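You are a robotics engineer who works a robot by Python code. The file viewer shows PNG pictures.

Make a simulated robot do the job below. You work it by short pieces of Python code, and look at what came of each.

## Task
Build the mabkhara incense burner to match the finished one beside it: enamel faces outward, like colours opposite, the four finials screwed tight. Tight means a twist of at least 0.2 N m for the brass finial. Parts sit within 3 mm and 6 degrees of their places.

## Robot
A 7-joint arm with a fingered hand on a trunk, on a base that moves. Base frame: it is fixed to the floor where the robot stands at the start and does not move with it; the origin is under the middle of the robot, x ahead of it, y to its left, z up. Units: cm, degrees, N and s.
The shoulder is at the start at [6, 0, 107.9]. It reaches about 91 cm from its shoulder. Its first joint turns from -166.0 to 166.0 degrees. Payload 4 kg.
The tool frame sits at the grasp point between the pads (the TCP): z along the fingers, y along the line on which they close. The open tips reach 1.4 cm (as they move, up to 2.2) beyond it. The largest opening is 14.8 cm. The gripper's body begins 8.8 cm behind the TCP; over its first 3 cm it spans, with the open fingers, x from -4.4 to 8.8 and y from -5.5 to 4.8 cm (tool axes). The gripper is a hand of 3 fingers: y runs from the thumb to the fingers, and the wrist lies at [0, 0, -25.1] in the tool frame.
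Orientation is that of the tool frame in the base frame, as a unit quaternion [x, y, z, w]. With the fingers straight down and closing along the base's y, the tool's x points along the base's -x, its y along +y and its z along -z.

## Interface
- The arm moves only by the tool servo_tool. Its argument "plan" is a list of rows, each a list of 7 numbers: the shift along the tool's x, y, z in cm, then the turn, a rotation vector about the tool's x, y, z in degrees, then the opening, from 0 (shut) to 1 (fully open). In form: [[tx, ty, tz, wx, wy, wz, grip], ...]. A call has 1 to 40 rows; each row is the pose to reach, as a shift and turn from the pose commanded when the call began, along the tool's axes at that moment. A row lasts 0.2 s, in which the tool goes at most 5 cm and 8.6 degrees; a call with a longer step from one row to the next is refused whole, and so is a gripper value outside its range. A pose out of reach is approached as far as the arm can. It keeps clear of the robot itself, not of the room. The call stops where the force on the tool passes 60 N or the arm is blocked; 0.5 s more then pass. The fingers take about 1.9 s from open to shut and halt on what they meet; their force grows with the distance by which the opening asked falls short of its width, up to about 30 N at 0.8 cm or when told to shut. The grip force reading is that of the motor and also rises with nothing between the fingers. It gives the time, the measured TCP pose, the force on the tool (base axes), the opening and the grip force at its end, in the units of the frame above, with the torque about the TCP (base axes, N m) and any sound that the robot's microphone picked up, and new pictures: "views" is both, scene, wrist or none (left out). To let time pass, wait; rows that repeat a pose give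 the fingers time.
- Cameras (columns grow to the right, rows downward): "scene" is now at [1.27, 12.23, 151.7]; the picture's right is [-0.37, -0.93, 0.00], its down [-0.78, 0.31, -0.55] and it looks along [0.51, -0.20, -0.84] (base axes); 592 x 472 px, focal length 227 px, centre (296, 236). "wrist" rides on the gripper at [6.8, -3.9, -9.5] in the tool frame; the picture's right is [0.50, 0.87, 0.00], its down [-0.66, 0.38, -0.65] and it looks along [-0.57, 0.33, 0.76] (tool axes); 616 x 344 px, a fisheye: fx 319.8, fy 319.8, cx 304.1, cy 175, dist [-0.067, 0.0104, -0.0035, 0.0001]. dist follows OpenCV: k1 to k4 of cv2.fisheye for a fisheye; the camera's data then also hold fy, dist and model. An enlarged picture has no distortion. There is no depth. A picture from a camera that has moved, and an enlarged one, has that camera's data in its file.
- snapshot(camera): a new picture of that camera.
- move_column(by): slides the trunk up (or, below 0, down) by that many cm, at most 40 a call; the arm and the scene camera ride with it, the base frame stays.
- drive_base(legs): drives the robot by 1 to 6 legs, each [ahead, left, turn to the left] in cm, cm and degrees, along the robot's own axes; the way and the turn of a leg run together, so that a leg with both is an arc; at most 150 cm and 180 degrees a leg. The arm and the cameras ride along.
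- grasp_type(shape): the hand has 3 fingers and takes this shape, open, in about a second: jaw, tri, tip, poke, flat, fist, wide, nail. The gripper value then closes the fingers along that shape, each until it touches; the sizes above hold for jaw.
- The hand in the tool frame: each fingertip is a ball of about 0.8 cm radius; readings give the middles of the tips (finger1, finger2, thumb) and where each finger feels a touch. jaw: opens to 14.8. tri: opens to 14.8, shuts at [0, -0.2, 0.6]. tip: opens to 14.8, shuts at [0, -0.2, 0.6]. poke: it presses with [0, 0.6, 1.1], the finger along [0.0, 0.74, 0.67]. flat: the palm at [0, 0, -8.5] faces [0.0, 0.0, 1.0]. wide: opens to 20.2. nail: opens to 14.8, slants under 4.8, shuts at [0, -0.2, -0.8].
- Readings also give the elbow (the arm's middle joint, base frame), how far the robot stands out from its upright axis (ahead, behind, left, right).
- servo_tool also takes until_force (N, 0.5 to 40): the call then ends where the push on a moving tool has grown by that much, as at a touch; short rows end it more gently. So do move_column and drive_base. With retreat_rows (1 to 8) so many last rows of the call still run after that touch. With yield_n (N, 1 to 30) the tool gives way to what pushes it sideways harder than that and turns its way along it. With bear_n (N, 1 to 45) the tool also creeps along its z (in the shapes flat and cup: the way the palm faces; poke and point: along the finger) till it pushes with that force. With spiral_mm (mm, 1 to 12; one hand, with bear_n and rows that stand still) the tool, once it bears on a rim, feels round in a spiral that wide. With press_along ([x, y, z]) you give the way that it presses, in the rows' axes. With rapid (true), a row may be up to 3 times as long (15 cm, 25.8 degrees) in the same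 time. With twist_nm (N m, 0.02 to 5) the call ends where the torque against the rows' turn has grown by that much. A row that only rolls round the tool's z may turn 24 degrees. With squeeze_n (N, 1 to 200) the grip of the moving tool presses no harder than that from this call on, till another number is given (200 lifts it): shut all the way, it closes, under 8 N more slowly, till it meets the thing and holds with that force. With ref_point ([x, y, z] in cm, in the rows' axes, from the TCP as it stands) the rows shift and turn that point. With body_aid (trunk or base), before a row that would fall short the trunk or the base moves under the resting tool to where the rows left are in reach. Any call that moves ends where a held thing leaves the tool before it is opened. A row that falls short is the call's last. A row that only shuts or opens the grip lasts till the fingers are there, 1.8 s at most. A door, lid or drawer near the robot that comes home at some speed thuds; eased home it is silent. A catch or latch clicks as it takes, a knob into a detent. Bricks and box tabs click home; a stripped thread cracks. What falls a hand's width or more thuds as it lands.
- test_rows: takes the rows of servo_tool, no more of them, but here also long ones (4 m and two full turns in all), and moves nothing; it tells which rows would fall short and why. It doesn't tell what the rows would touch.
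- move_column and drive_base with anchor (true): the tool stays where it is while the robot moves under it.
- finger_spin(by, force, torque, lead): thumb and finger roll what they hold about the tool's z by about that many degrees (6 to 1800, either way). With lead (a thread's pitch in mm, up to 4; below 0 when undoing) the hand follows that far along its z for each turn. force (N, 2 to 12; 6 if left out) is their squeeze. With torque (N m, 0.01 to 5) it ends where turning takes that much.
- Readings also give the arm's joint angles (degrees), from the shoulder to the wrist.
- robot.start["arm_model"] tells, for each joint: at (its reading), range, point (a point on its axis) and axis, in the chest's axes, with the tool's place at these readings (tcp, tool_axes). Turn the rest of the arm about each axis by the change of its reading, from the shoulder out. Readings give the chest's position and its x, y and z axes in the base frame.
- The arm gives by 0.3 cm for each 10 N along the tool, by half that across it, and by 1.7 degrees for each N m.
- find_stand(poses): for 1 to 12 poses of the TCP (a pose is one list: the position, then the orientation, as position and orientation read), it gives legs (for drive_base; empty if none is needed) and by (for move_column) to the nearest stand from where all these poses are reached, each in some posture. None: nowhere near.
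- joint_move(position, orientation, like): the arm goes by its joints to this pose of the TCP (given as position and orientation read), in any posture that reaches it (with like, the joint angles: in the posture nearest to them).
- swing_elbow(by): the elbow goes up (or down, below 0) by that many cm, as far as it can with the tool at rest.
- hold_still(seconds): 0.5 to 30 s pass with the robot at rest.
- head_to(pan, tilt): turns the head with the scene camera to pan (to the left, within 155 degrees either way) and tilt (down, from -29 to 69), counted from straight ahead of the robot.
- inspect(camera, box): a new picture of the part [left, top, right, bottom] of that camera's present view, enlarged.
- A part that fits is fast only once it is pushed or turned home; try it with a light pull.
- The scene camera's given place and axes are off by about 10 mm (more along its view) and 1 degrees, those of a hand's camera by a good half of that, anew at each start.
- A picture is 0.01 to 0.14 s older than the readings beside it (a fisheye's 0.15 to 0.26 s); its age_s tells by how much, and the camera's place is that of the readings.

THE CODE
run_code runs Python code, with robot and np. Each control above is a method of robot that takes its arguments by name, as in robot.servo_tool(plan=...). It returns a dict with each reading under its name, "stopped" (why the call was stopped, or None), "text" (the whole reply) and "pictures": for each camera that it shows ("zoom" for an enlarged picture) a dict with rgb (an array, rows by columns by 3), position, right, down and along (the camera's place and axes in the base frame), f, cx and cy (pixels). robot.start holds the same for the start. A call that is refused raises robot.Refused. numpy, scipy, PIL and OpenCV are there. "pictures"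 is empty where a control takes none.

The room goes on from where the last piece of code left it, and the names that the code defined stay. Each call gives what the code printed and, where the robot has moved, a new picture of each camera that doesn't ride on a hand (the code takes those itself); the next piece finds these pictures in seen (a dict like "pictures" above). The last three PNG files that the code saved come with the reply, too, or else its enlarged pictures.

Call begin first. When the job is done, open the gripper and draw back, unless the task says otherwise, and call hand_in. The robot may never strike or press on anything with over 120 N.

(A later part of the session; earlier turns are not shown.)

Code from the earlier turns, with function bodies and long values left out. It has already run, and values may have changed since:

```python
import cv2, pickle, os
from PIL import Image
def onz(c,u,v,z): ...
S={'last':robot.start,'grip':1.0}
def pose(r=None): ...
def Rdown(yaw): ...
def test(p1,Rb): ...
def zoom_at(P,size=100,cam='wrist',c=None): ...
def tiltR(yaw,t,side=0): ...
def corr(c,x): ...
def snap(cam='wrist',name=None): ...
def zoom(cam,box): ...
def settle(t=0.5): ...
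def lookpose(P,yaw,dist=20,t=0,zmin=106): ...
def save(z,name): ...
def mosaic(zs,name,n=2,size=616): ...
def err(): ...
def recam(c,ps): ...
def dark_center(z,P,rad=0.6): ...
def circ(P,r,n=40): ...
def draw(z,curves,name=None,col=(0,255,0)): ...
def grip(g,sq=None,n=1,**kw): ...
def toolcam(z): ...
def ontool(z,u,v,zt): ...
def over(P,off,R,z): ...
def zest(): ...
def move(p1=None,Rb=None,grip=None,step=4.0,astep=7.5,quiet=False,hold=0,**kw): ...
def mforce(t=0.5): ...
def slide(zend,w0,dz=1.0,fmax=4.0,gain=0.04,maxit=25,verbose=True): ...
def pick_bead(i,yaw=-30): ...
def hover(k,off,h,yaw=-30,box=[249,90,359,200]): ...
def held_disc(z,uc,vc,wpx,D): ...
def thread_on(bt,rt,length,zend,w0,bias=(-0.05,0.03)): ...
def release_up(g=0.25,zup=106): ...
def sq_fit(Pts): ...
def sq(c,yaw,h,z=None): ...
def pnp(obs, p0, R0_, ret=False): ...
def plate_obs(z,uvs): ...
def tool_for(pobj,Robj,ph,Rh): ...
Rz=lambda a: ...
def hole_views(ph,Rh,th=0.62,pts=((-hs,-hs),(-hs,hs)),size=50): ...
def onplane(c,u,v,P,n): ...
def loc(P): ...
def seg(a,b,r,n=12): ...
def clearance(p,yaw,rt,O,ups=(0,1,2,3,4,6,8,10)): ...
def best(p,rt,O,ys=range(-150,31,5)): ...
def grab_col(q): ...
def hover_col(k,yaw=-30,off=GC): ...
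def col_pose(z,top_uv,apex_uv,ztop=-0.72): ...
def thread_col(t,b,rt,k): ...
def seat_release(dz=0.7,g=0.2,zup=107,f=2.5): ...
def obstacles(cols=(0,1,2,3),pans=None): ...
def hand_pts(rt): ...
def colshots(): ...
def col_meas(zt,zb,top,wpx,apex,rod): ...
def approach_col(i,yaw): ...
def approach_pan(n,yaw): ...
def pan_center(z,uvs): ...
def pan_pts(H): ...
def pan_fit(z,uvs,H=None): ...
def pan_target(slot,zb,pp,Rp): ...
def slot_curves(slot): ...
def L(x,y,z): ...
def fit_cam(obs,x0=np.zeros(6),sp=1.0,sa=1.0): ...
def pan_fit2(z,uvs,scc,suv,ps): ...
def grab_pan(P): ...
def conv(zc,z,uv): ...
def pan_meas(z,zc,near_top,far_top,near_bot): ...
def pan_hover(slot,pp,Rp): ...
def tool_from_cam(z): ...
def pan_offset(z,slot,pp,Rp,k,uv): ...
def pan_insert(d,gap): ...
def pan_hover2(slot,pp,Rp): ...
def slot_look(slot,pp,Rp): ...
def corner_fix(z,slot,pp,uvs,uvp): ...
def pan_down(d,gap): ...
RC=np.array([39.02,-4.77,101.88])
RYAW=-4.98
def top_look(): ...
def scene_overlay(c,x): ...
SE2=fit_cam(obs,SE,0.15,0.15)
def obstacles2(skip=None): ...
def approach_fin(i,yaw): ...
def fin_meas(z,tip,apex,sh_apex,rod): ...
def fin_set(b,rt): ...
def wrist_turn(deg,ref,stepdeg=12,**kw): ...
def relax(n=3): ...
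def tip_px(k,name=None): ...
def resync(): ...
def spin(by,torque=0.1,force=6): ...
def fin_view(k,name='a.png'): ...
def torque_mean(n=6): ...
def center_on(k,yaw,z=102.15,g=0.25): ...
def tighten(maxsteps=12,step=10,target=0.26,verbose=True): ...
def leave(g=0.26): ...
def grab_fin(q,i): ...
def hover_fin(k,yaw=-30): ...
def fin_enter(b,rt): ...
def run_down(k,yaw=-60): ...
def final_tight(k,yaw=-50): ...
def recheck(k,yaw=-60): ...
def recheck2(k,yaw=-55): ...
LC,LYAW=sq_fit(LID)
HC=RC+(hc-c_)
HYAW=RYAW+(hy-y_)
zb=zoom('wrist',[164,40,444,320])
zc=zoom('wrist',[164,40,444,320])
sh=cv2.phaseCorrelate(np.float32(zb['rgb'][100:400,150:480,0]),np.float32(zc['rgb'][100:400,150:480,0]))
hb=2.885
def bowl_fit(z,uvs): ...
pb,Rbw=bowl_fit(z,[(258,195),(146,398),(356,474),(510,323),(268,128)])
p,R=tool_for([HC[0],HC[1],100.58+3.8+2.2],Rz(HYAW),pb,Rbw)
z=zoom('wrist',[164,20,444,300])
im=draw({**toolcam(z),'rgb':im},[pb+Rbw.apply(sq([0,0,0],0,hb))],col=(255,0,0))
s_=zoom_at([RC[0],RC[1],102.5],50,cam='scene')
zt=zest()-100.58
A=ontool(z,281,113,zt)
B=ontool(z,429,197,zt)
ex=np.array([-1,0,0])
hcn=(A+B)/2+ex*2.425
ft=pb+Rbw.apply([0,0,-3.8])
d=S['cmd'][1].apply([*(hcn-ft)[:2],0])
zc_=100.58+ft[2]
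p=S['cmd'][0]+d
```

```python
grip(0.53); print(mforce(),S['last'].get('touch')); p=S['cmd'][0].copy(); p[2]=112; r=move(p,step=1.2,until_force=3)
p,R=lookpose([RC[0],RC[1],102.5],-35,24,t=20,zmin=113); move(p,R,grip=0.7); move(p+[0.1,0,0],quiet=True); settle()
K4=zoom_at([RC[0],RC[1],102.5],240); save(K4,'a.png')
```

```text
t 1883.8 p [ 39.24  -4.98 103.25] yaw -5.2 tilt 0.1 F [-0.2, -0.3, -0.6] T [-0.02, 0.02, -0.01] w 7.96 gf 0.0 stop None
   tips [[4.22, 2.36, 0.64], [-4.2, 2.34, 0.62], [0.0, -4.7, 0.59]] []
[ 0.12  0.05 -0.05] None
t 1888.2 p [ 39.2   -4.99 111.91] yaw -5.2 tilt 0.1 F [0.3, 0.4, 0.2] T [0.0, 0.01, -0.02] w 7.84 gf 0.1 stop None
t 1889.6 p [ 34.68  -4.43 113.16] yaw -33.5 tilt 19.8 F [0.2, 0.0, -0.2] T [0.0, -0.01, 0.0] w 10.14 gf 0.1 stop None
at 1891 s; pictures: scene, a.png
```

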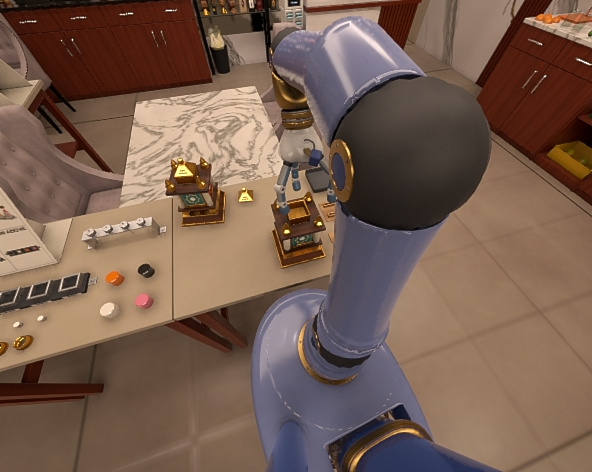

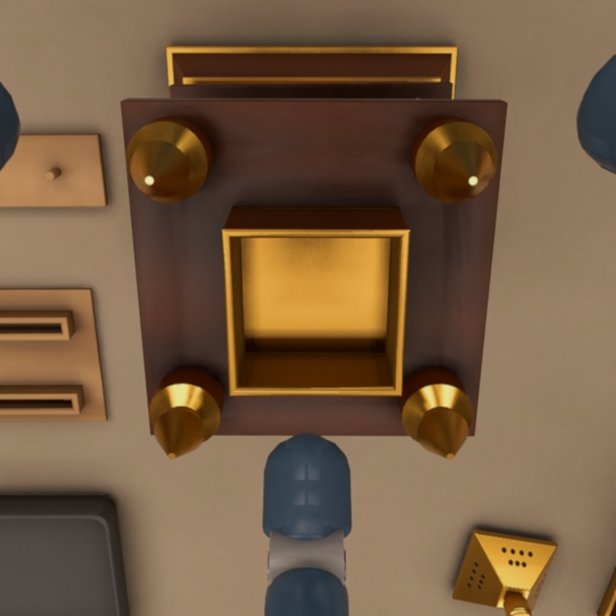

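```python
tips=np.array([onz(K4,*uv,104.7) for uv in ((149,181),(172,456),(450,456),(473,181))]); c_,y_=sq_fit(tips); print('tips',c_,y_,np.linalg.norm(tips-np.roll(tips,1,0),axis=1))
rim=np.array([onz(K4,*uv,103.58) for uv in ((223,230),(230,394),(402,395),(410,230))]); rc,ry=sq_fit(rim); print('rim',rc,ry,np.linalg.norm(rim-np.roll(rim,1,0),axis=1))
MC=RC+(rc-c_); MC[2]=103.58; MYAW=RYAW+(ry-y_); print(MC,MYAW)
R=Rdown(LYAW); move([50,2,112],R,grip=0.2,quiet=True); grip(0.2); 
print(test([LC[0]-4,LC[1]-1,102],R)[:60]); move([LC[0]-4,LC[1]-1,102],quiet=True,step=3); r=move([LC[0],LC[1],94],step=1.5,until_force=3); move([LC[0],LC[1],93],quiet=True); settle(); print(err(),S['last']['joint angles'])
z=zoom_at([LC[0],LC[1],87.5],170); draw(z,[sq(LC,LYAW,2.9,85.8),circ([LC[0],LC[1],89.82],0.5)],'b.png'); snap('wrist','w.png')
```

```text
tips [ 38.96  -4.71 104.7 ] -5.160867274026456 [9.18 9.15 9.16 9.15]
rim [ 39.01  -4.55 103.58] -5.2565742611223385 [5.73 5.7  5.77 5.74]
[ 39.08  -4.61 103.58] -5.075706987095883
t 1892.5 p [ 50.16   2.39 111.94] yaw -16.0 tilt 0.2 F [-0.2, -0.1, 1.2] T [0.04, 0.01, -0.02] w 2.99 gf 0.0 stop None
   tips [[1.93, 1.08, 0.45], [-1.87, 1.13, 0.58], [-0.01, -2.34, 0.56]] []
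every row is in reach
fingertips at the last pose, as now be
t 1898.1 p [66.68  6.17 93.83] yaw -16.0 tilt 0.2 F [0.5, -0.1, 0.2] T [0.0, 0.01, 0.02] w 2.98 gf 0.0 stop None
(array([ 0.09,  0.16, -0.08]), array([ 0.03,  0.23, -0.  ])) [-3.4, 53.5, 5.2, 55.3, -4.4, 71.4, -66.2]
at 1899 s; pictures: scene, b.png, w.png
```

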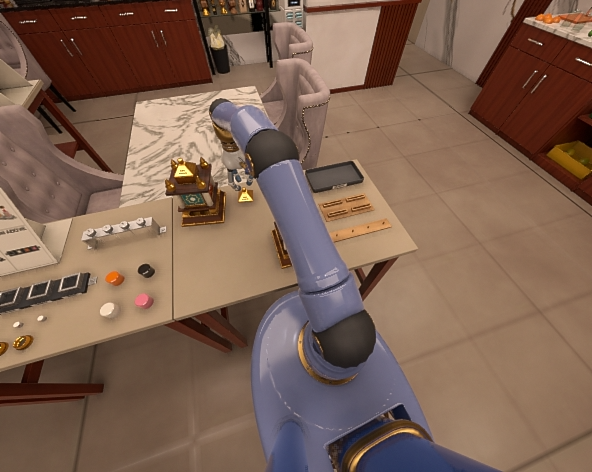

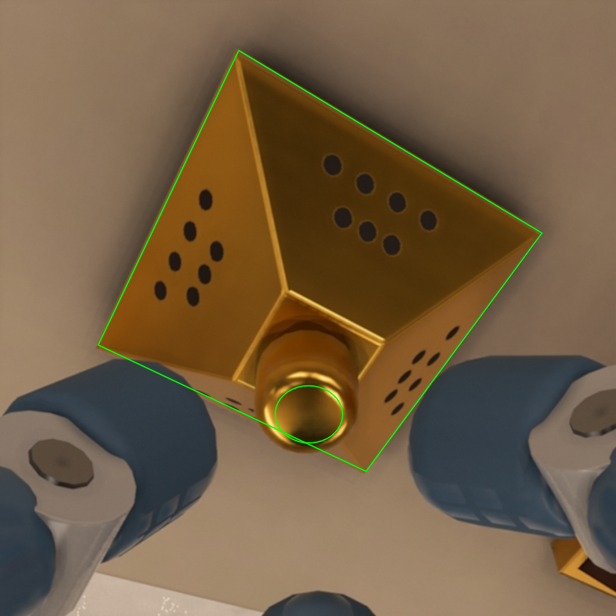

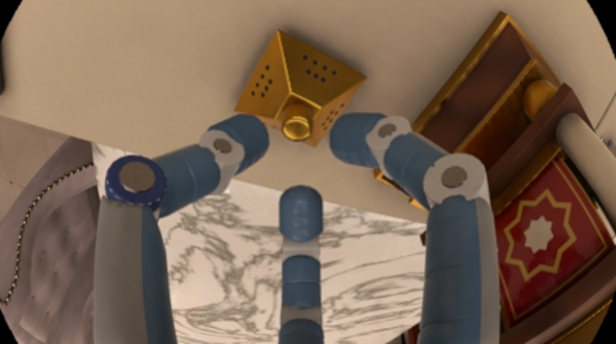

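```python
q=np.array([LC[0]-0.06,LC[1]-0.14,89.8]); r=move(q,step=0.5,until_force=2.5); assert not r['stopped']
grip(0,sq=12,n=5); print(mforce()); za=zoom('wrist',[204,40,404,240])
move(q+[0,0,1.2],step=0.3); print(mforce(3),S['last']['fingertips'],S['last'].get('touch'),S['last']['grip_force']); zb=zoom('wrist',[204,40,404,240]); mosaic([za,zb],'a.png')
```

```text
t 1901.1 p [66.47  5.96 89.64] yaw -16.0 tilt 0.2 F [-0.6, 0.4, 0.3] T [0.0, -0.02, 0.02] w 2.98 gf 0.1 stop None
t 1903.0 p [66.51  5.96 89.69] yaw -16.0 tilt 0.2 F [1.1, -0.5, 2.3] T [0.04, -0.11, -0.05] w 1.19 gf 12.4 stop None
   tips [[1.11, 0.6, 0.56], [-1.23, 0.87, 0.6], [0.05, -1.27, 0.57]] [('touch', [[0.59, 0.44, 0.46], [-0.9, 0.81, 1.17], [-0.16, -0.79, 0.62]])]
[ 0.23 -0.4   2.48]
t 1904.8 p [66.46  5.96 90.88] yaw -15.9 tilt 0.1 F [-0.3, 0.8, -0.8] T [0.02, 0.05, 0.03] w 1.2 gf 12.1 stop None
[-0.15 -0.08 -0.84] [[1.12, 0.71, 0.46], [-1.22, 0.68, 0.57], [-0.06, -1.28, 0.56]] [[0.55, 0.36, 0.43], [-0.79, 0.45, 0.79], [-0.05, -0.62, 0.58]] 12.1
at 1908 s; pictures: scene, a.png
```

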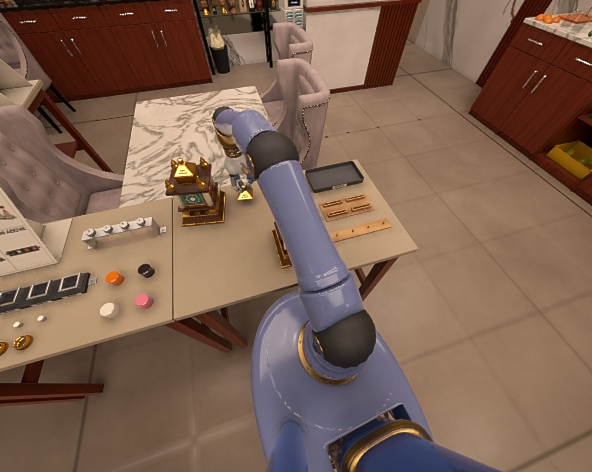

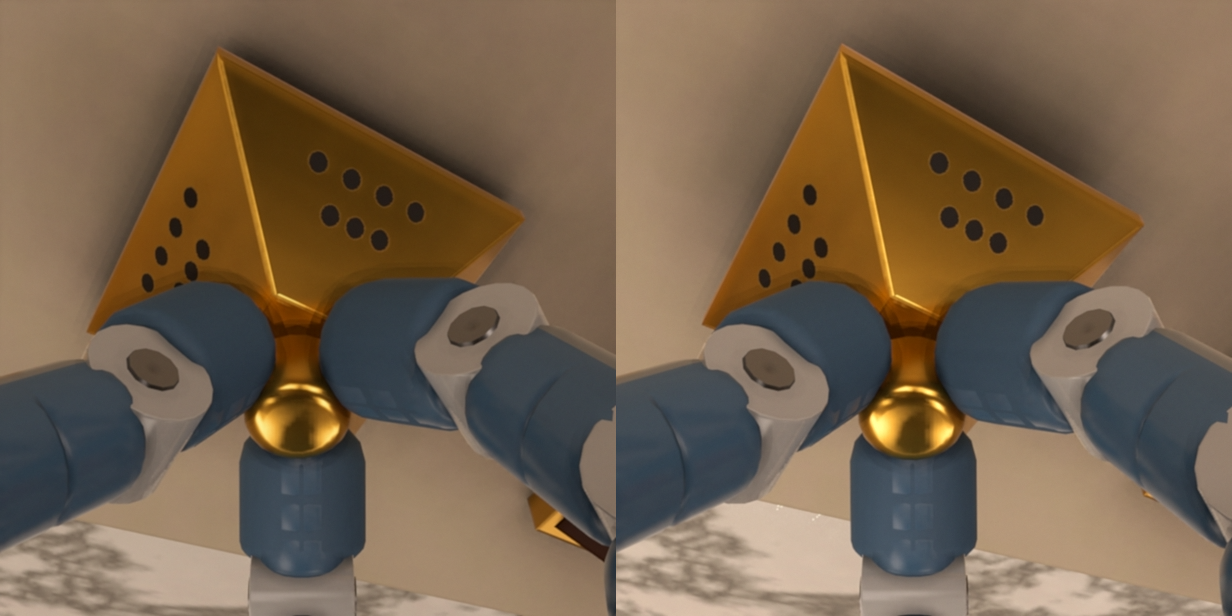

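```python
move([63,4.5,96],step=1.5,quiet=True); move([55,1,113],Rdown(-10),step=1.8); move([MC[0],MC[1],113],Rdown(MYAW),step=1.8); move([MC[0],MC[1],111.5],step=0.8); settle(); print(err())
z=zoom('wrist',[194,10,414,230]); save(z,'a.png'); s_=zoom_at([RC[0],RC[1],105.5],50,cam='scene'); save(s_,'b.png')
```

```text
t 1911.9 p [ 54.98   1.33 112.95] yaw -10.1 tilt 0.3 F [0.2, 0.0, -0.4] T [-0.02, 0.01, -0.01] w 1.12 gf 12.3 stop None
t 1914.4 p [ 39.16  -4.52 112.92] yaw -5.0 tilt 0.2 F [-0.4, -0.3, -0.9] T [-0.02, 0.0, 0.0] w 1.13 gf 12.6 stop None
t 1915.3 p [ 39.03  -4.67 111.39] yaw -5.0 tilt 0.2 F [-0.6, -0.1, -0.3] T [-0.01, -0.01, 0.0] w 1.13 gf 11.5 stop None
(array([-0.04, -0.06, -0.09]), array([-0.11,  0.12,  0.03]))
at 1916 s; pictures: scene, a.png, b.png
```

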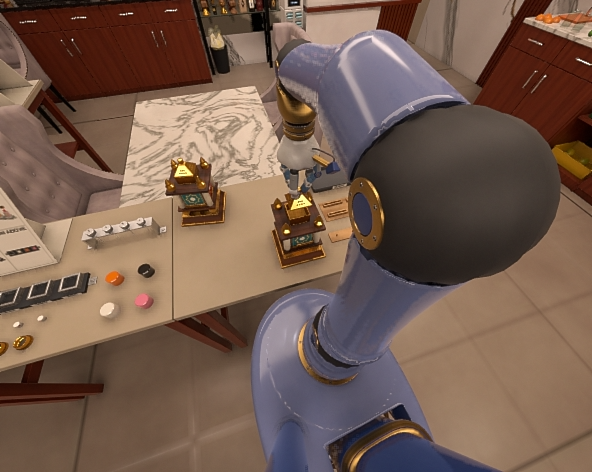

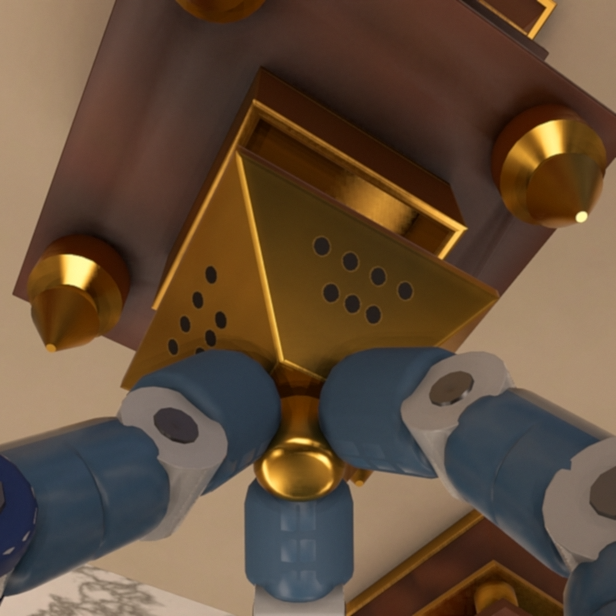

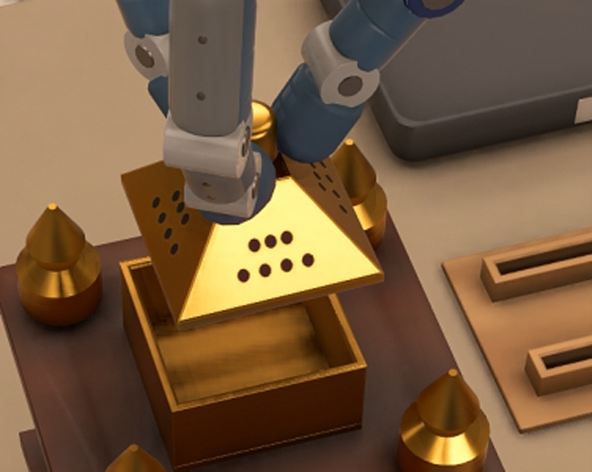

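```python
zf_=89.72-85.8
A=np.array([ontool(za,*uv,zf_) for uv in ((219,46),(87,331),(525,217))]); print(A,np.linalg.norm(A[0]-A[1]),np.linalg.norm(A[0]-A[2]))
ctr=(A[1]+A[2])/2; nk=ontool(za,277,293,zf_-2.6); kb=ontool(za,297,425,zf_-4.02); print(ctr,nk,kb)
hl=(np.linalg.norm(A[0]-A[1])+np.linalg.norm(A[0]-A[2]))/4
ML=[(-hl,-hl,0),(hl,-hl,0),(-hl,hl,0),(-0.9,-0.9,2.6),(0,0,4.02)]
p0_,R0_=pnp([(toolcam(za),m,uv) for m,uv in zip(ML,((219,46),(87,331),(525,217),(277,293),(297,425)))],[0,0,3.9],Rdown(0).inv()); print(p0_,np.degrees((Rdown(0)*R0_).as_rotvec()))
pl_,Rl_=pnp([(toolcam(z),m,uv) for m,uv in zip(ML,((237,146),(121,386),(500,295),(281,359),(298,466)))],[0,0,3.9],Rdown(0).inv()); print(pl_,np.degrees((Rdown(0)*Rl_).as_rotvec()))
zt=zest()-103.58; Bm=np.array([ontool(z,*uv,zt) for uv in ((254,101),(153,307),(467,229))]); print(Bm,(Bm[1]+Bm[2])/2,np.linalg.norm(Bm[0]-Bm[1]),np.linalg.norm(Bm[0]-Bm[2]))
Lm=np.array([ontool(z,*uv,zf_) for uv in ((237,146),(121,386),(500,295))]); print(Lm,(Lm[1]+Lm[2])/2)
for M_ in (Bm,Lm): print(np.degrees(np.arctan2((M_[2]-M_[0])[0],(M_[2]-M_[0])[1])),np.degrees(np.arctan2((M_[1]-M_[0])[1],-(M_[1]-M_[0])[0])))
```

```text
[[ 2.88 -2.98  3.92]
 [-3.01 -2.88  3.92]
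 [ 2.93  2.77  3.92]] 5.8830711806766685 5.754150664226987
[-0.04 -0.05  3.92] [ 0.99 -0.91  1.32] [-0.01  0.   -0.1 ]
  pnp rms 1.42
[-0.03 -0.03  3.94] [-0.59 -0.93  0.57]
  pnp rms 0.43
[-0.02  0.05  4.06] [ 0.66 -0.33  0.31]
[[ 2.68 -2.68  7.87]
 [-3.03 -2.7   7.87]
 [ 2.67  3.07  7.87]] [-0.18  0.19  7.87] 5.708479176474042 5.752410367783395
[[ 2.93 -2.9   3.92]
 [-2.82 -2.87  3.92]
 [ 2.95  2.88  3.92]] [0.07 0.   3.92]
-0.11606502588480094 -0.18085461247395104
0.22483867539582544 0.32261511544263427
at 1916 s; pictures: none, as the robot has not moved
```

```python
LT=np.array([0.02,0.02]); d=S['cmd'][1].apply([*(np.array([-0.18,0.19])-LT),0]); print(d); p=S['cmd'][0]+d*0.85; R=Rz(-0.35)*S['cmd'][1]
move([p[0],p[1],110.3],R,step=0.5,until_force=2.5); move([p[0],p[1],109.4],step=0.4,until_force=2.5); settle(); print(err())
z=zoom('wrist',[194,10,414,230]); save(z,'a.png'); s_=zoom_at([RC[0],RC[1],104.5],44,cam='scene'); save(s_,'b.png')
```

```text
[0.21 0.15 0.  ]
t 1916.9 p [ 39.1   -4.53 110.26] yaw -5.0 tilt 0.2 F [0.7, -0.6, -0.3] T [0.01, 0.03, -0.02] w 1.13 gf 11.7 stop None
t 1918.0 p [ 39.32  -4.51 109.24] yaw -5.0 tilt 0.2 F [0.5, -0.6, -1.3] T [0.0, -0.02, -0.01] w 1.13 gf 12.4 stop None
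(array([ 0.07, -0.03, -0.15]), array([-0.11,  0.12,  0.38]))
at 1918 s; pictures: scene, a.png, b.png
```

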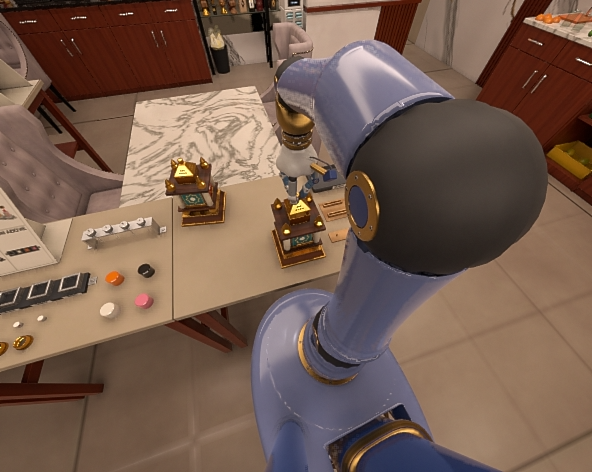

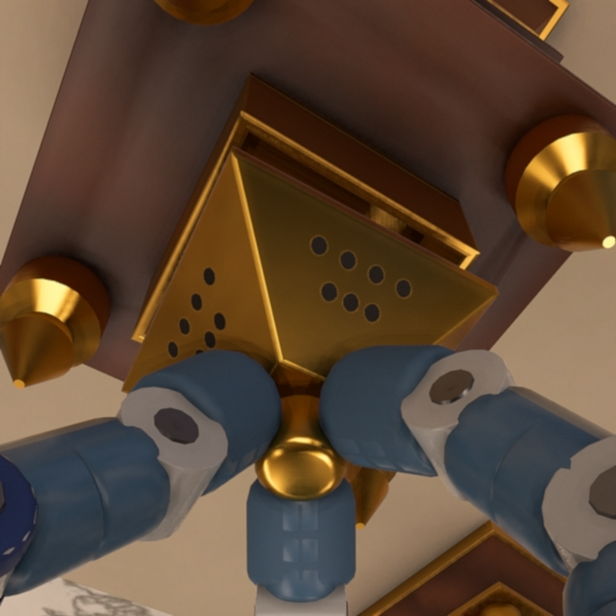

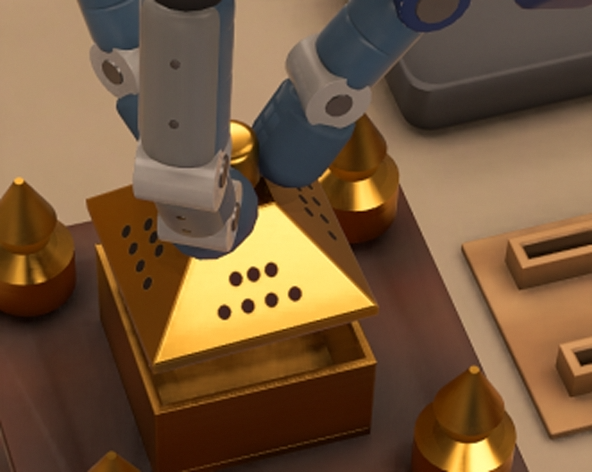

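```python
zt=zest()-103.58; Bm=np.array([ontool(z,*uv,zt) for uv in ((242,112),(133,338),(477,253))]); Lm=np.array([ontool(z,*uv,3.97) for uv in ((233,147),(122,390),(498,291))])
print(Bm,Lm,sep='\n'); off=(Bm-Lm).mean(0); print(off)
for M_ in (Bm,Lm): print(np.degrees(np.arctan2((M_[2]-M_[0])[0],(M_[2]-M_[0])[1])),np.degrees(np.arctan2((M_[1]-M_[0])[1],-(M_[1]-M_[0])[0])))
d=S['cmd'][1].apply([off[0],off[1],0]); p=S['cmd'][0]+d; zc_=103.58+4.65
move([p[0],p[1],zc_+0.4],step=0.3,until_force=2.5,quiet=True)
r=move([p[0],p[1],zc_-1.2],step=0.1,until_force=2.5); print('depth',zc_-pose()[0][2],mforce(),S['last']['torque'])
z=zoom('wrist',[194,10,414,230]); save(z,'a.png'); s_=zoom_at([RC[0],RC[1],104.5],44,cam='scene'); save(s_,'b.png')
```

```text
[[ 2.95 -2.95  5.75]
 [-2.76 -2.95  5.75]
 [ 2.91  2.73  5.75]]
[[ 2.86 -2.95  3.97]
 [-2.95 -2.81  3.97]
 [ 2.99  2.81  3.97]]
[ 0.07 -0.07  1.78]
-0.45620963007887494 -0.06147143198817471
1.2048154714245223 1.3973342724890532
t 1922.4 p [ 39.15  -4.5  107.77] yaw -5.0 tilt 0.2 F [-0.2, -0.9, 1.0] T [0.0, -0.01, -0.03] w 1.08 gf 12.1 stop stopped in row 11: the force on the tool changed by as much as was asked; the commanded pose now lies on the row's line, as far along as the tool got
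depth 0.46000000000000796 [ 0.15 -0.73  1.28] [0.04, -0.01, -0.02]
at 1923 s; pictures: scene, a.png, b.png
```

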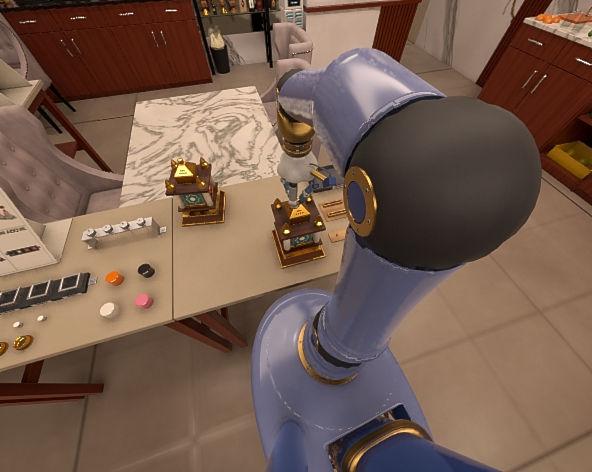

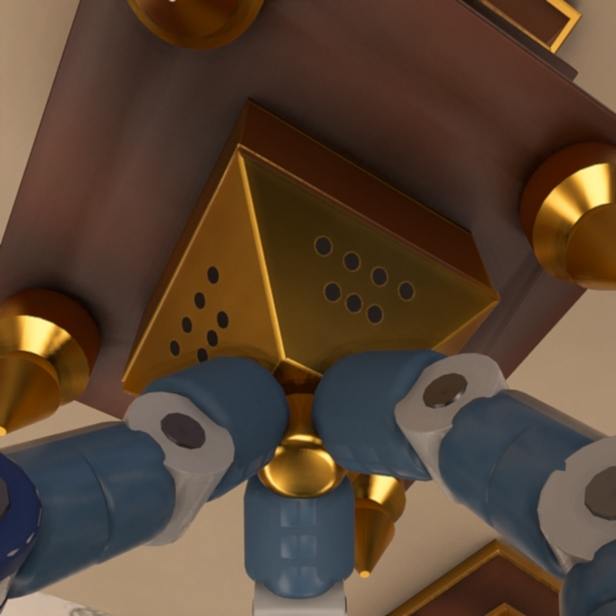

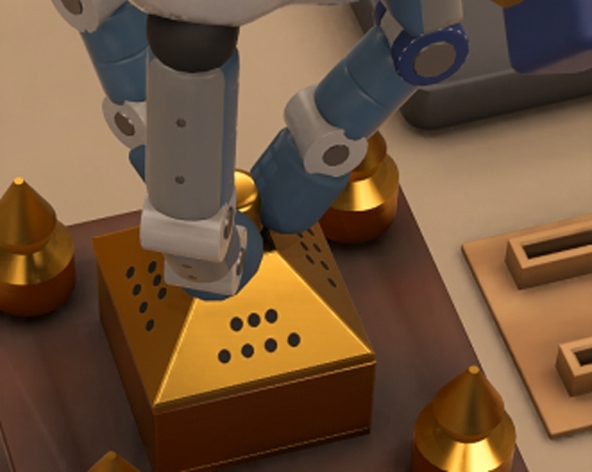

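```python
grip(0.2); settle(); p=S['cmd'][0].copy(); p[2]=114; r=move(p,step=1.2,until_force=3)
move([40,22,113],Rdown(-125),grip=0.7,quiet=True)
p,R=lookpose([39,-4.7,99],-125,36,t=-42,zmin=101); print(p,test(p,R)[:200]); move([p[0],p[1]+1,110],R,quiet=True); move(p,R,step=2,until_force=4); settle()
c=snap(); V1=zoom_at([39,-4.7,96.5],230,c=c); Image.fromarray(V1['rgb'][::-1,::-1]).save('a.png')
V2=zoom_at([39,0,103],130,c=c); Image.fromarray(V2['rgb'][::-1,::-1]).save('b.png')
```

```text
t 1924.1 p [ 39.15  -4.49 107.74] yaw -5.0 tilt 0.2 F [0.4, -0.1, 0.2] T [0.01, -0.01, -0.01] w 3.09 gf 0.1 stop None
   tips [[1.88, 1.05, 0.64], [-1.96, 1.18, 0.42], [-0.07, -2.26, 0.47]] []
t 1927.5 p [ 39.16  -4.3  113.93] yaw -5.0 tilt 0.2 F [0.4, -0.9, 0.0] T [-0.01, -0.03, 0.02] w 3.13 gf 0.1 stop None
[ 41.    18.76 101.63] every row is in reach
fingertips at the last pose, as now bent (base frame): [[46.2, 19.9, 99.3], [40.5, 13.7, 105.3], [35.9, 20.9, 99.2]]
t 1936.8 p [ 41.08  18.89 101.54] yaw -118.2 tilt 42.0 F [-0.3, -0.2, -1.1] T [0.01, -0.03, -0.01] w 10.06 gf 0.1 stop None
at 1937 s; pictures: scene, a.png, b.png
```

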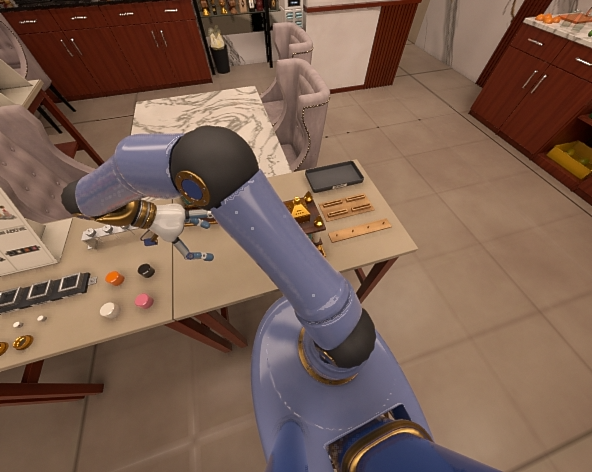

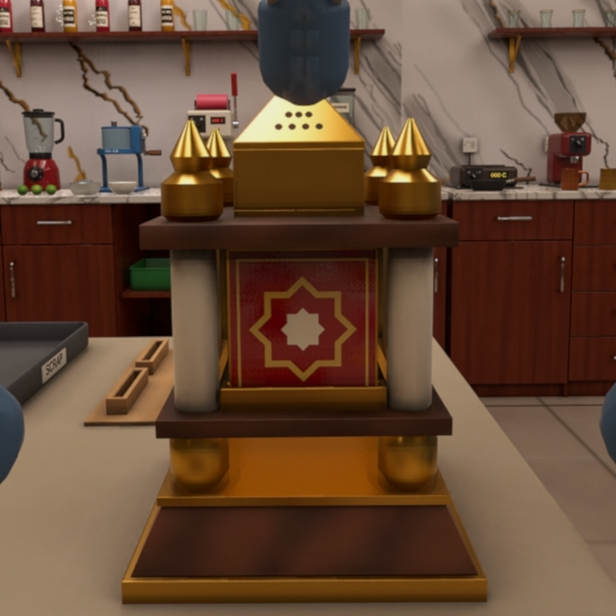

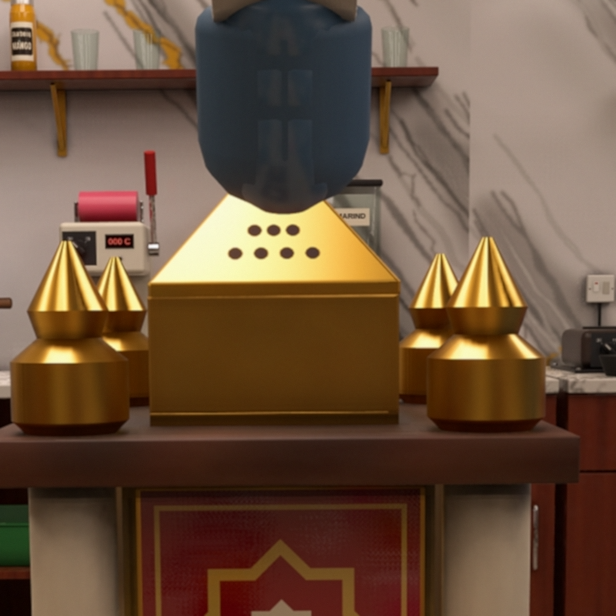

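```python
move([41,20,114],step=3,quiet=True); move([38,10,117],Rdown(-70),quiet=True)
p,R=lookpose([RC[0],RC[1],104.5],-35,24,t=36,zmin=118); print(p,test(p,R)[:200]); move([p[0],p[1],118],Rdown(-35),quiet=True); move(p,R); move(p+[0.1,0,0],quiet=True); settle()
K5=zoom_at([RC[0],RC[1],104],190); save(K5,'a.png')
```

```text
[ 37.56  -4.69 118.  ] would fall short: row 7 (row 7: joint 6 at its end (1 is at the shoulder); short by 1.5 cm and 5.0 degrees; the last pose is in reach with the trunk moved by 5.0 cm; with body_aid the robot looks for 
t 1944.2 p [ 37.38  -4.55 117.74] yaw -30.8 tilt 32.1 F [0.8, -0.4, -0.4] T [0.03, 0.03, -0.01] w 10.07 gf 0.0 stop None
at 1945 s; pictures: scene, a.png
```

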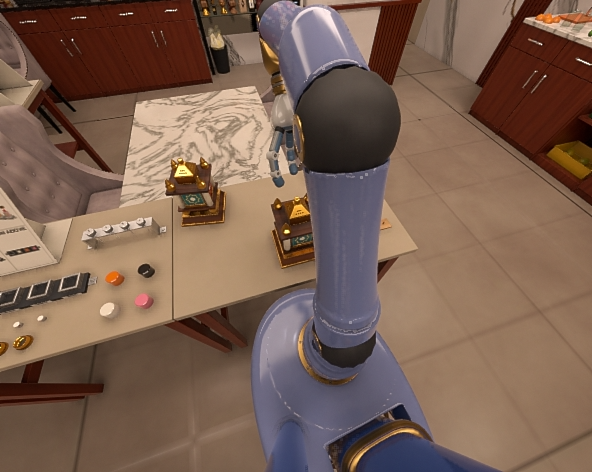

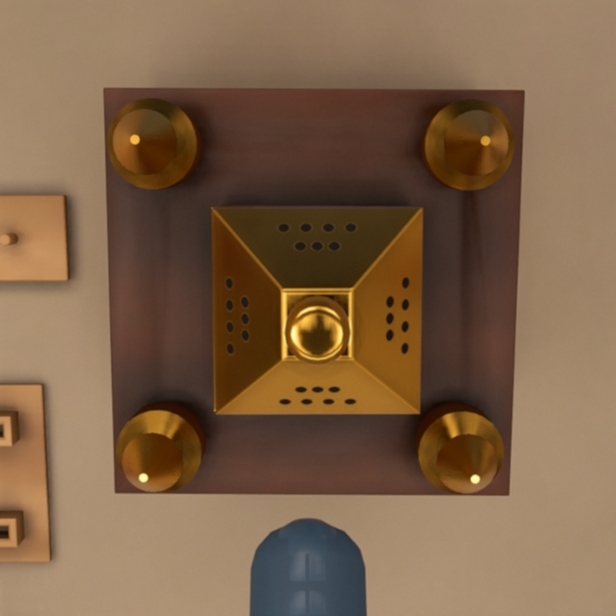

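```python
resync()
tips=np.array([onz(K5,*uv,104.7) for uv in ((135,140),(143.5,478),(475,479),(485,141))]); c_,y_=sq_fit(tips); print('tips',c_,y_,np.linalg.norm(tips-np.roll(tips,1,0),axis=1))
for n,zz,uvs in (('lid',103.85,((211,207),(214,413),(421,414),(424,208))),('plate',100.58,((104,88),(115,493),(509,495),(525,91)))):
    P=np.array([onz(K5,*uv,zz) for uv in uvs]); c,y=sq_fit(P); print(n,(c-c_)[:2],np.linalg.norm((c-c_)[:2]),y-y_,np.linalg.norm(P-np.roll(P,1,0),axis=1))
```

```text
tips [ 39.03  -4.74 104.7 ] -5.205115929229882 [9.2  9.21 9.21 9.21]
lid [0.08 0.21] 0.22253817559344274 0.045497802905098084 [5.85 5.8  5.88 5.8 ]
plate [0.06 0.08] 0.09994091275384585 -0.18785860468427273 [12.74 12.74 12.74 12.71]
at 1945 s; pictures: none, as the robot has not moved
```

```python
KC=RC+np.array([0.08,0.21,0]); R=Rdown(RYAW)
move([KC[0],KC[1],116],R,grip=0.2,quiet=True); grip(0.2); move([KC[0],KC[1],111.5],quiet=True); move([KC[0],KC[1],110.8],quiet=True); settle(); e=err()[0]; print(err())
r=move([KC[0]-0.4*e[0],KC[1]-0.4*e[1],107.95],step=0.5,until_force=2.5); assert not r['stopped']
grip(0,sq=7,n=5); print(mforce())
def lid_px():
    c=corr(zoom_at([RC[0],RC[1],103.5],44,cam='scene'),SE2); return c
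s0=lid_px()
for i in range(5):
    move(S['cmd'][0]+[-0.025,-0.07,0],quiet=True); F=mforce(1); print(i,F)
    if F[1]>1.6: break
s1=lid_px(); Image.fromarray(np.hstack([s0['rgb'],s1['rgb']])).save('a.png')
```

```text
t 1947.2 p [ 38.85  -4.51 116.14] yaw -5.0 tilt 0.3 F [0.1, 0.1, -0.3] T [-0.04, -0.01, 0.0] w 2.84 gf 0.0 stop None
   tips [[1.97, 1.13, 0.57], [-1.94, 1.07, 0.56], [0.01, -2.29, 0.55]] []
(array([-0.11, -0.03,  0.24]), array([-0.23, -0.1 , -0.06]))
t 1950.7 p [ 39.02  -4.57 108.08] yaw -5.0 tilt 0.3 F [0.2, 0.4, 0.0] T [0.0, -0.01, 0.0] w 2.88 gf 0.0 stop None
t 1952.7 p [ 39.05  -4.59 108.07] yaw -5.0 tilt 0.3 F [0.4, -0.4, 0.1] T [0.02, 0.01, -0.01] w 0.91 gf 4.7 stop None
   tips [[1.21, 0.68, 0.57], [-1.21, 0.81, 0.64], [0.03, -1.22, 0.63]] [('touch', [[0.71, 0.41, 0.6], [-0.73, 0.49, 0.67], [0.02, -0.64, 0.55]])]
[-0.05 -0.36  0.48]
0 [ 0.4   0.41 -0.2 ]
1 [0.4  1.07 0.43]
2 [0.44 0.81 0.62]
3 [0.39 0.82 0.93]
4 [0.54 1.53 2.34]
at 1960 s; pictures: scene, a.png
```

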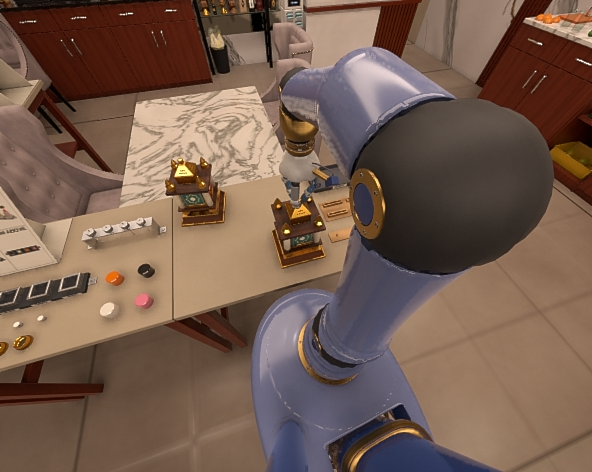

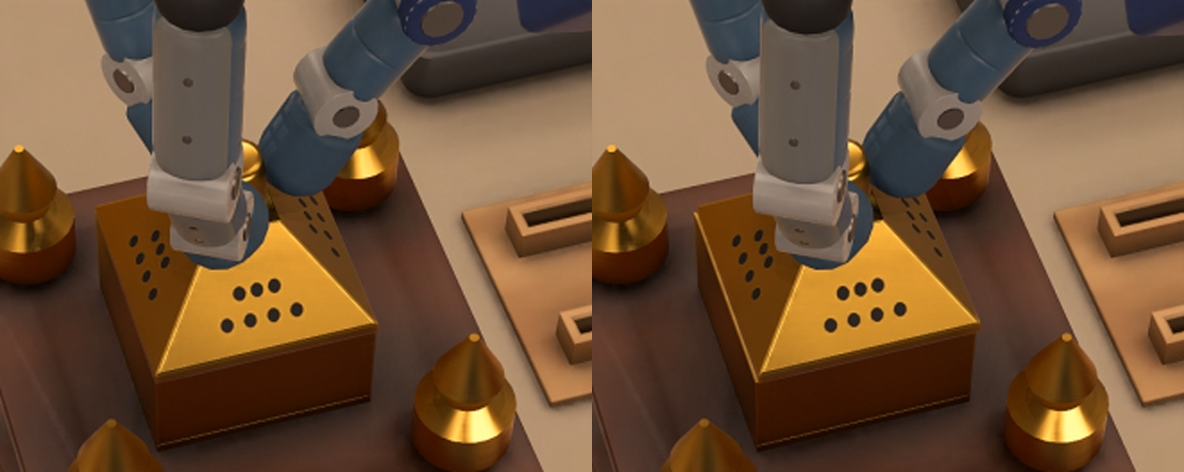

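```python
move(S['cmd'][0]+[0.0,0.05,0.03],quiet=True); print(mforce()); grip(0.2); settle(); p=S['cmd'][0].copy(); p[2]=115; r=move(p,step=1.2,until_force=3)
move([37.4,-4.6,118],Rdown(-35),grip=0.7,quiet=True); move([37.4,-4.6,117.7],tiltR(-35,30)); move([37.5,-4.6,117.7],quiet=True); settle()
K6=zoom_at([RC[0],RC[1],104],190); save(K6,'a.png')
```

```text
[0.4  0.96 1.49]
t 1962.7 p [ 38.83  -4.86 107.94] yaw -5.0 tilt 0.2 F [0.1, -0.1, 0.1] T [-0.01, 0.02, -0.01] w 2.82 gf 0.0 stop None
   tips [[2.06, 1.09, 0.56], [-1.89, 1.11, 0.59], [-0.06, -2.3, 0.58]] []
t 1966.5 p [ 38.95  -4.86 114.91] yaw -5.0 tilt 0.3 F [-0.7, 0.8, 0.4] T [-0.04, -0.04, 0.02] w 2.86 gf 0.0 stop None
t 1969.2 p [ 37.48  -4.64 117.83] yaw -31.7 tilt 30.1 F [-0.3, -0.2, 0.3] T [-0.03, -0.03, -0.03] w 10.08 gf 0.0 stop None
at 1970 s; pictures: scene, a.png
```

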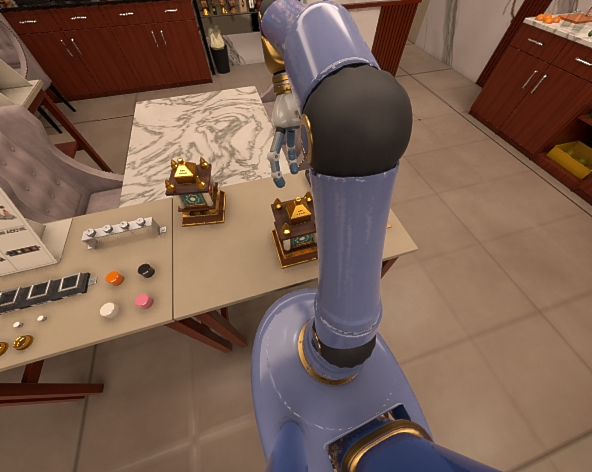

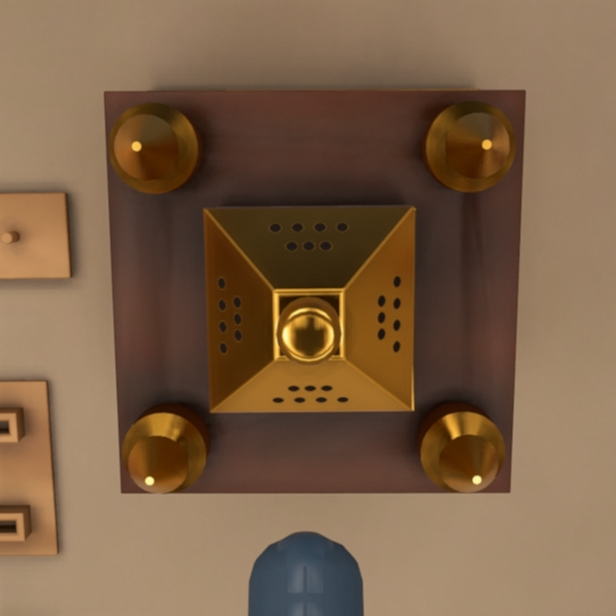

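```python
tips=np.array([onz(K6,*uv,104.7) for uv in ((136,146),(149.5,481),(477,480),(486.5,144.5))]); c_,y_=sq_fit(tips); print('tips',c_,y_,np.linalg.norm(tips-np.roll(tips,1,0),axis=1))
for n,zz,uvs in (('lid',103.85,((203,207),(210,412),(414,411),(416,206))),('plate',100.58,((104,92),(121,493),(510,492),(526,91)))):
    P=np.array([onz(K6,*uv,zz) for uv in uvs]); c,y=sq_fit(P); print(n,(c-c_)[:2],np.linalg.norm((c-c_)[:2]),y-y_)
move([42,-12,117],Rdown(-90),quiet=True); move([52,-22,114],Rdown(-180),quiet=True)
p,R=lookpose([39,-4.7,97],-260,38,t=-25,zmin=104); print(p,test(p,R)[:160])
move([p[0],p[1],114],Rdown(-260),quiet=True); move(p,R,step=2,until_force=4); settle()
V3=zoom_at([39,-4.7,97],220); Image.fromarray(V3['rgb'][::-1,::-1]).save('a.png')
```

```text
tips [ 39.06  -4.66 104.7 ] -5.315188062111908 [9.21 9.21 9.21 9.21]
lid [-0.08 -0.03] 0.08860455717456306 0.19902580806306247
plate [0.07 0.08] 0.10327812650421173 -0.15258175040101918
[ 54.19 -22.72 107.21] would fall short: row 10, 11, 12 (row 10: joint 6 at its end (1 is at the shoulder); short by 0.3 cm and 4.0 degrees; the last pose is in reach with the trunk m
t 1980.6 p [ 54.09 -22.96 108.88] yaw 101.4 tilt 19.3 F [0.5, 0.0, -0.3] T [-0.01, -0.03, 0.0] w 10.08 gf 0.1 stop None
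at 1981 s; pictures: scene, a.png
```

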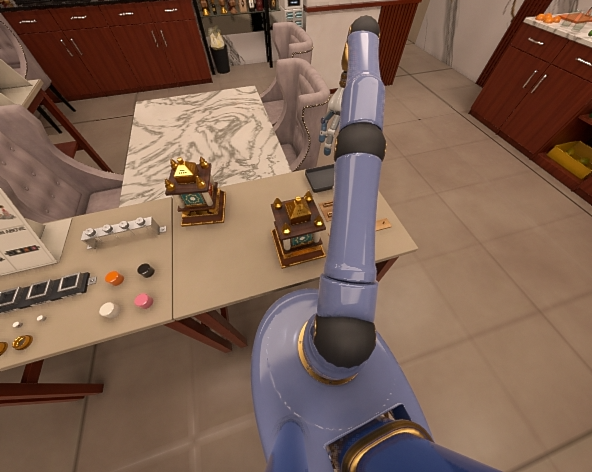

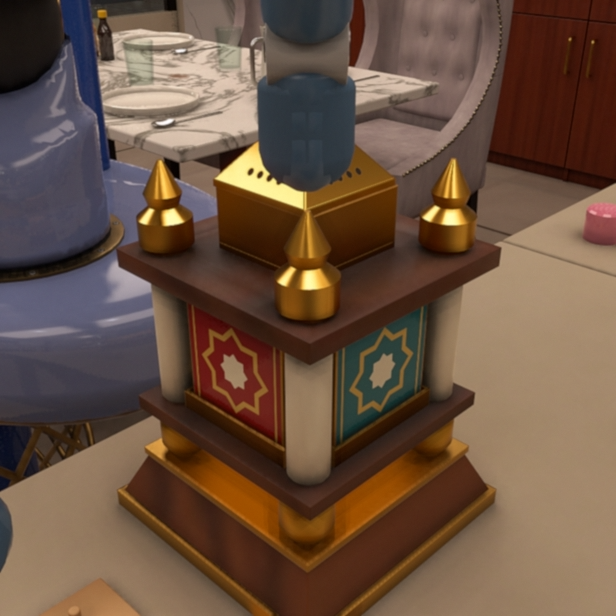

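```python
resync()
move([46,-25,116],Rdown(-230),quiet=True); move([34,-27,118],Rdown(-120),quiet=True); move([20,-26.3,118],Rdown(-20),grip=1.0); grip(1.0); settle()
c=snap('scene'); a=robot.start['pictures']['scene']['rgb']
Image.fromarray(cv2.resize(np.vstack([a[140:370,0:440],c['rgb'][140:370,0:440]]),None,fx=2.4,fy=2.4,interpolation=cv2.INTER_CUBIC)).save('a.png')
save(zoom('scene',[150,140,350,290]),'b.png')
```

```text
t 1989.1 p [ 20.04 -26.13 118.04] yaw -20.0 tilt 0.2 F [0.1, -0.3, 0.1] T [-0.01, 0.01, -0.03] w 14.8 gf 0.0 stop None
t 1989.4 p [ 20.05 -26.13 118.05] yaw -20.0 tilt 0.3 F [-0.4, 0.2, 0.0] T [0.0, 0.02, 0.02] w 14.8 gf 0.1 stop None
   tips [[7.08, 4.09, 0.61], [-7.11, 4.11, 0.57], [0.01, -8.25, 0.58]] []
at 1990 s; pictures: scene, a.png, b.png
```

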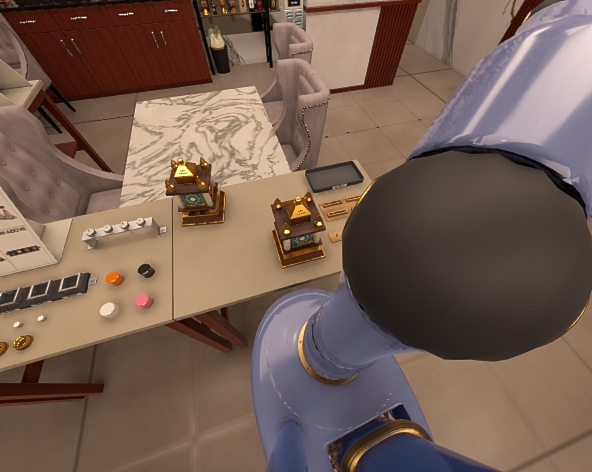

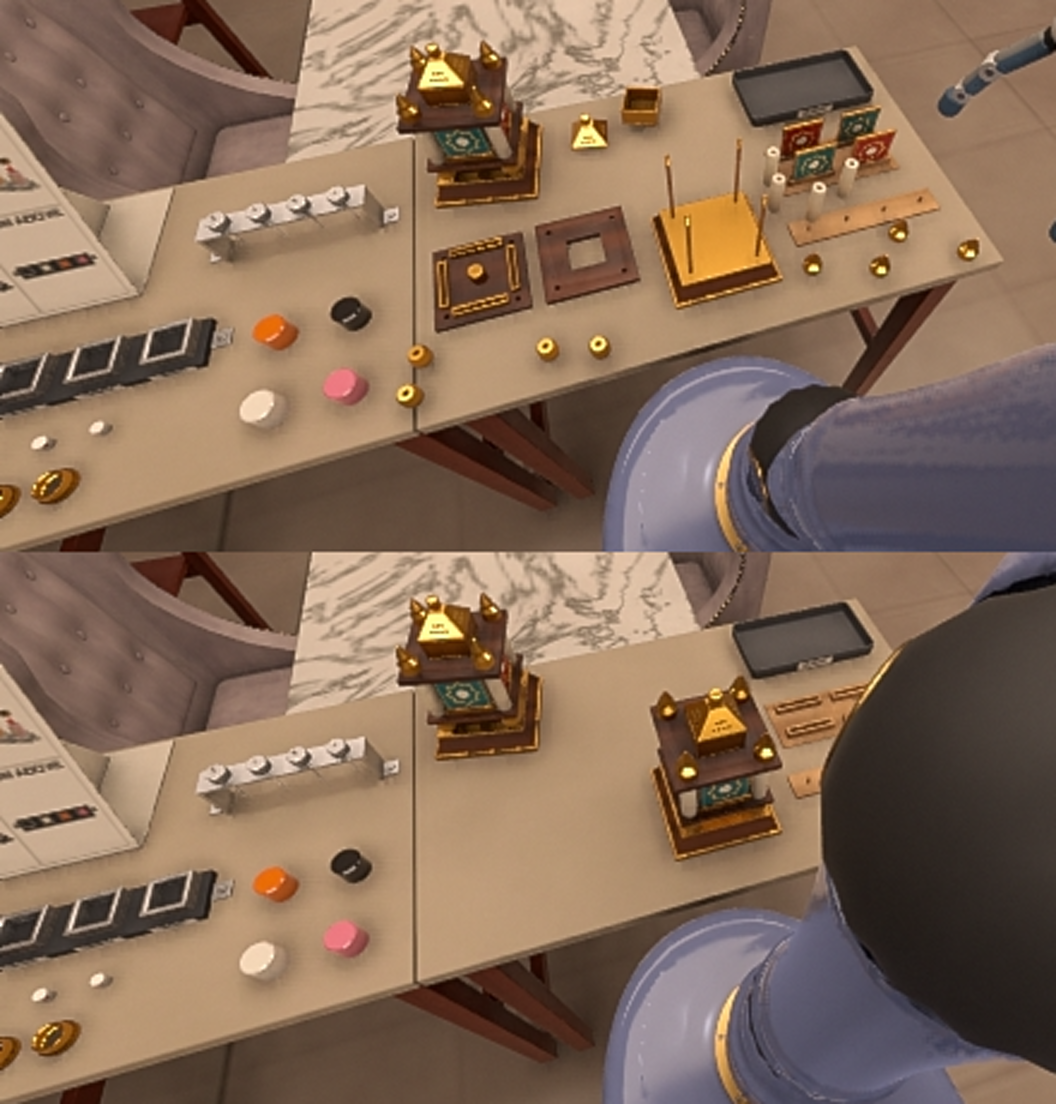

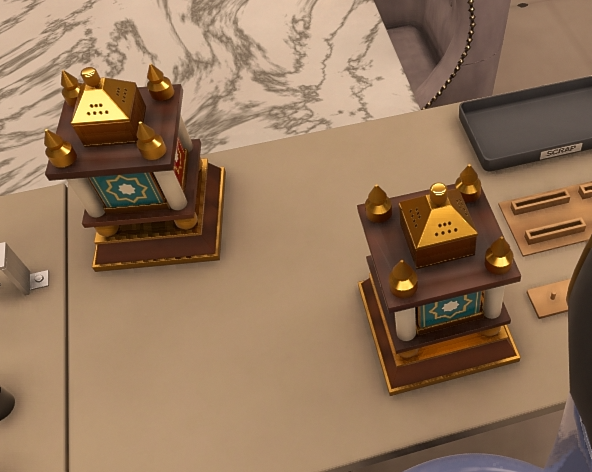

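Request:
hand_in()

```text
Handed in.
```

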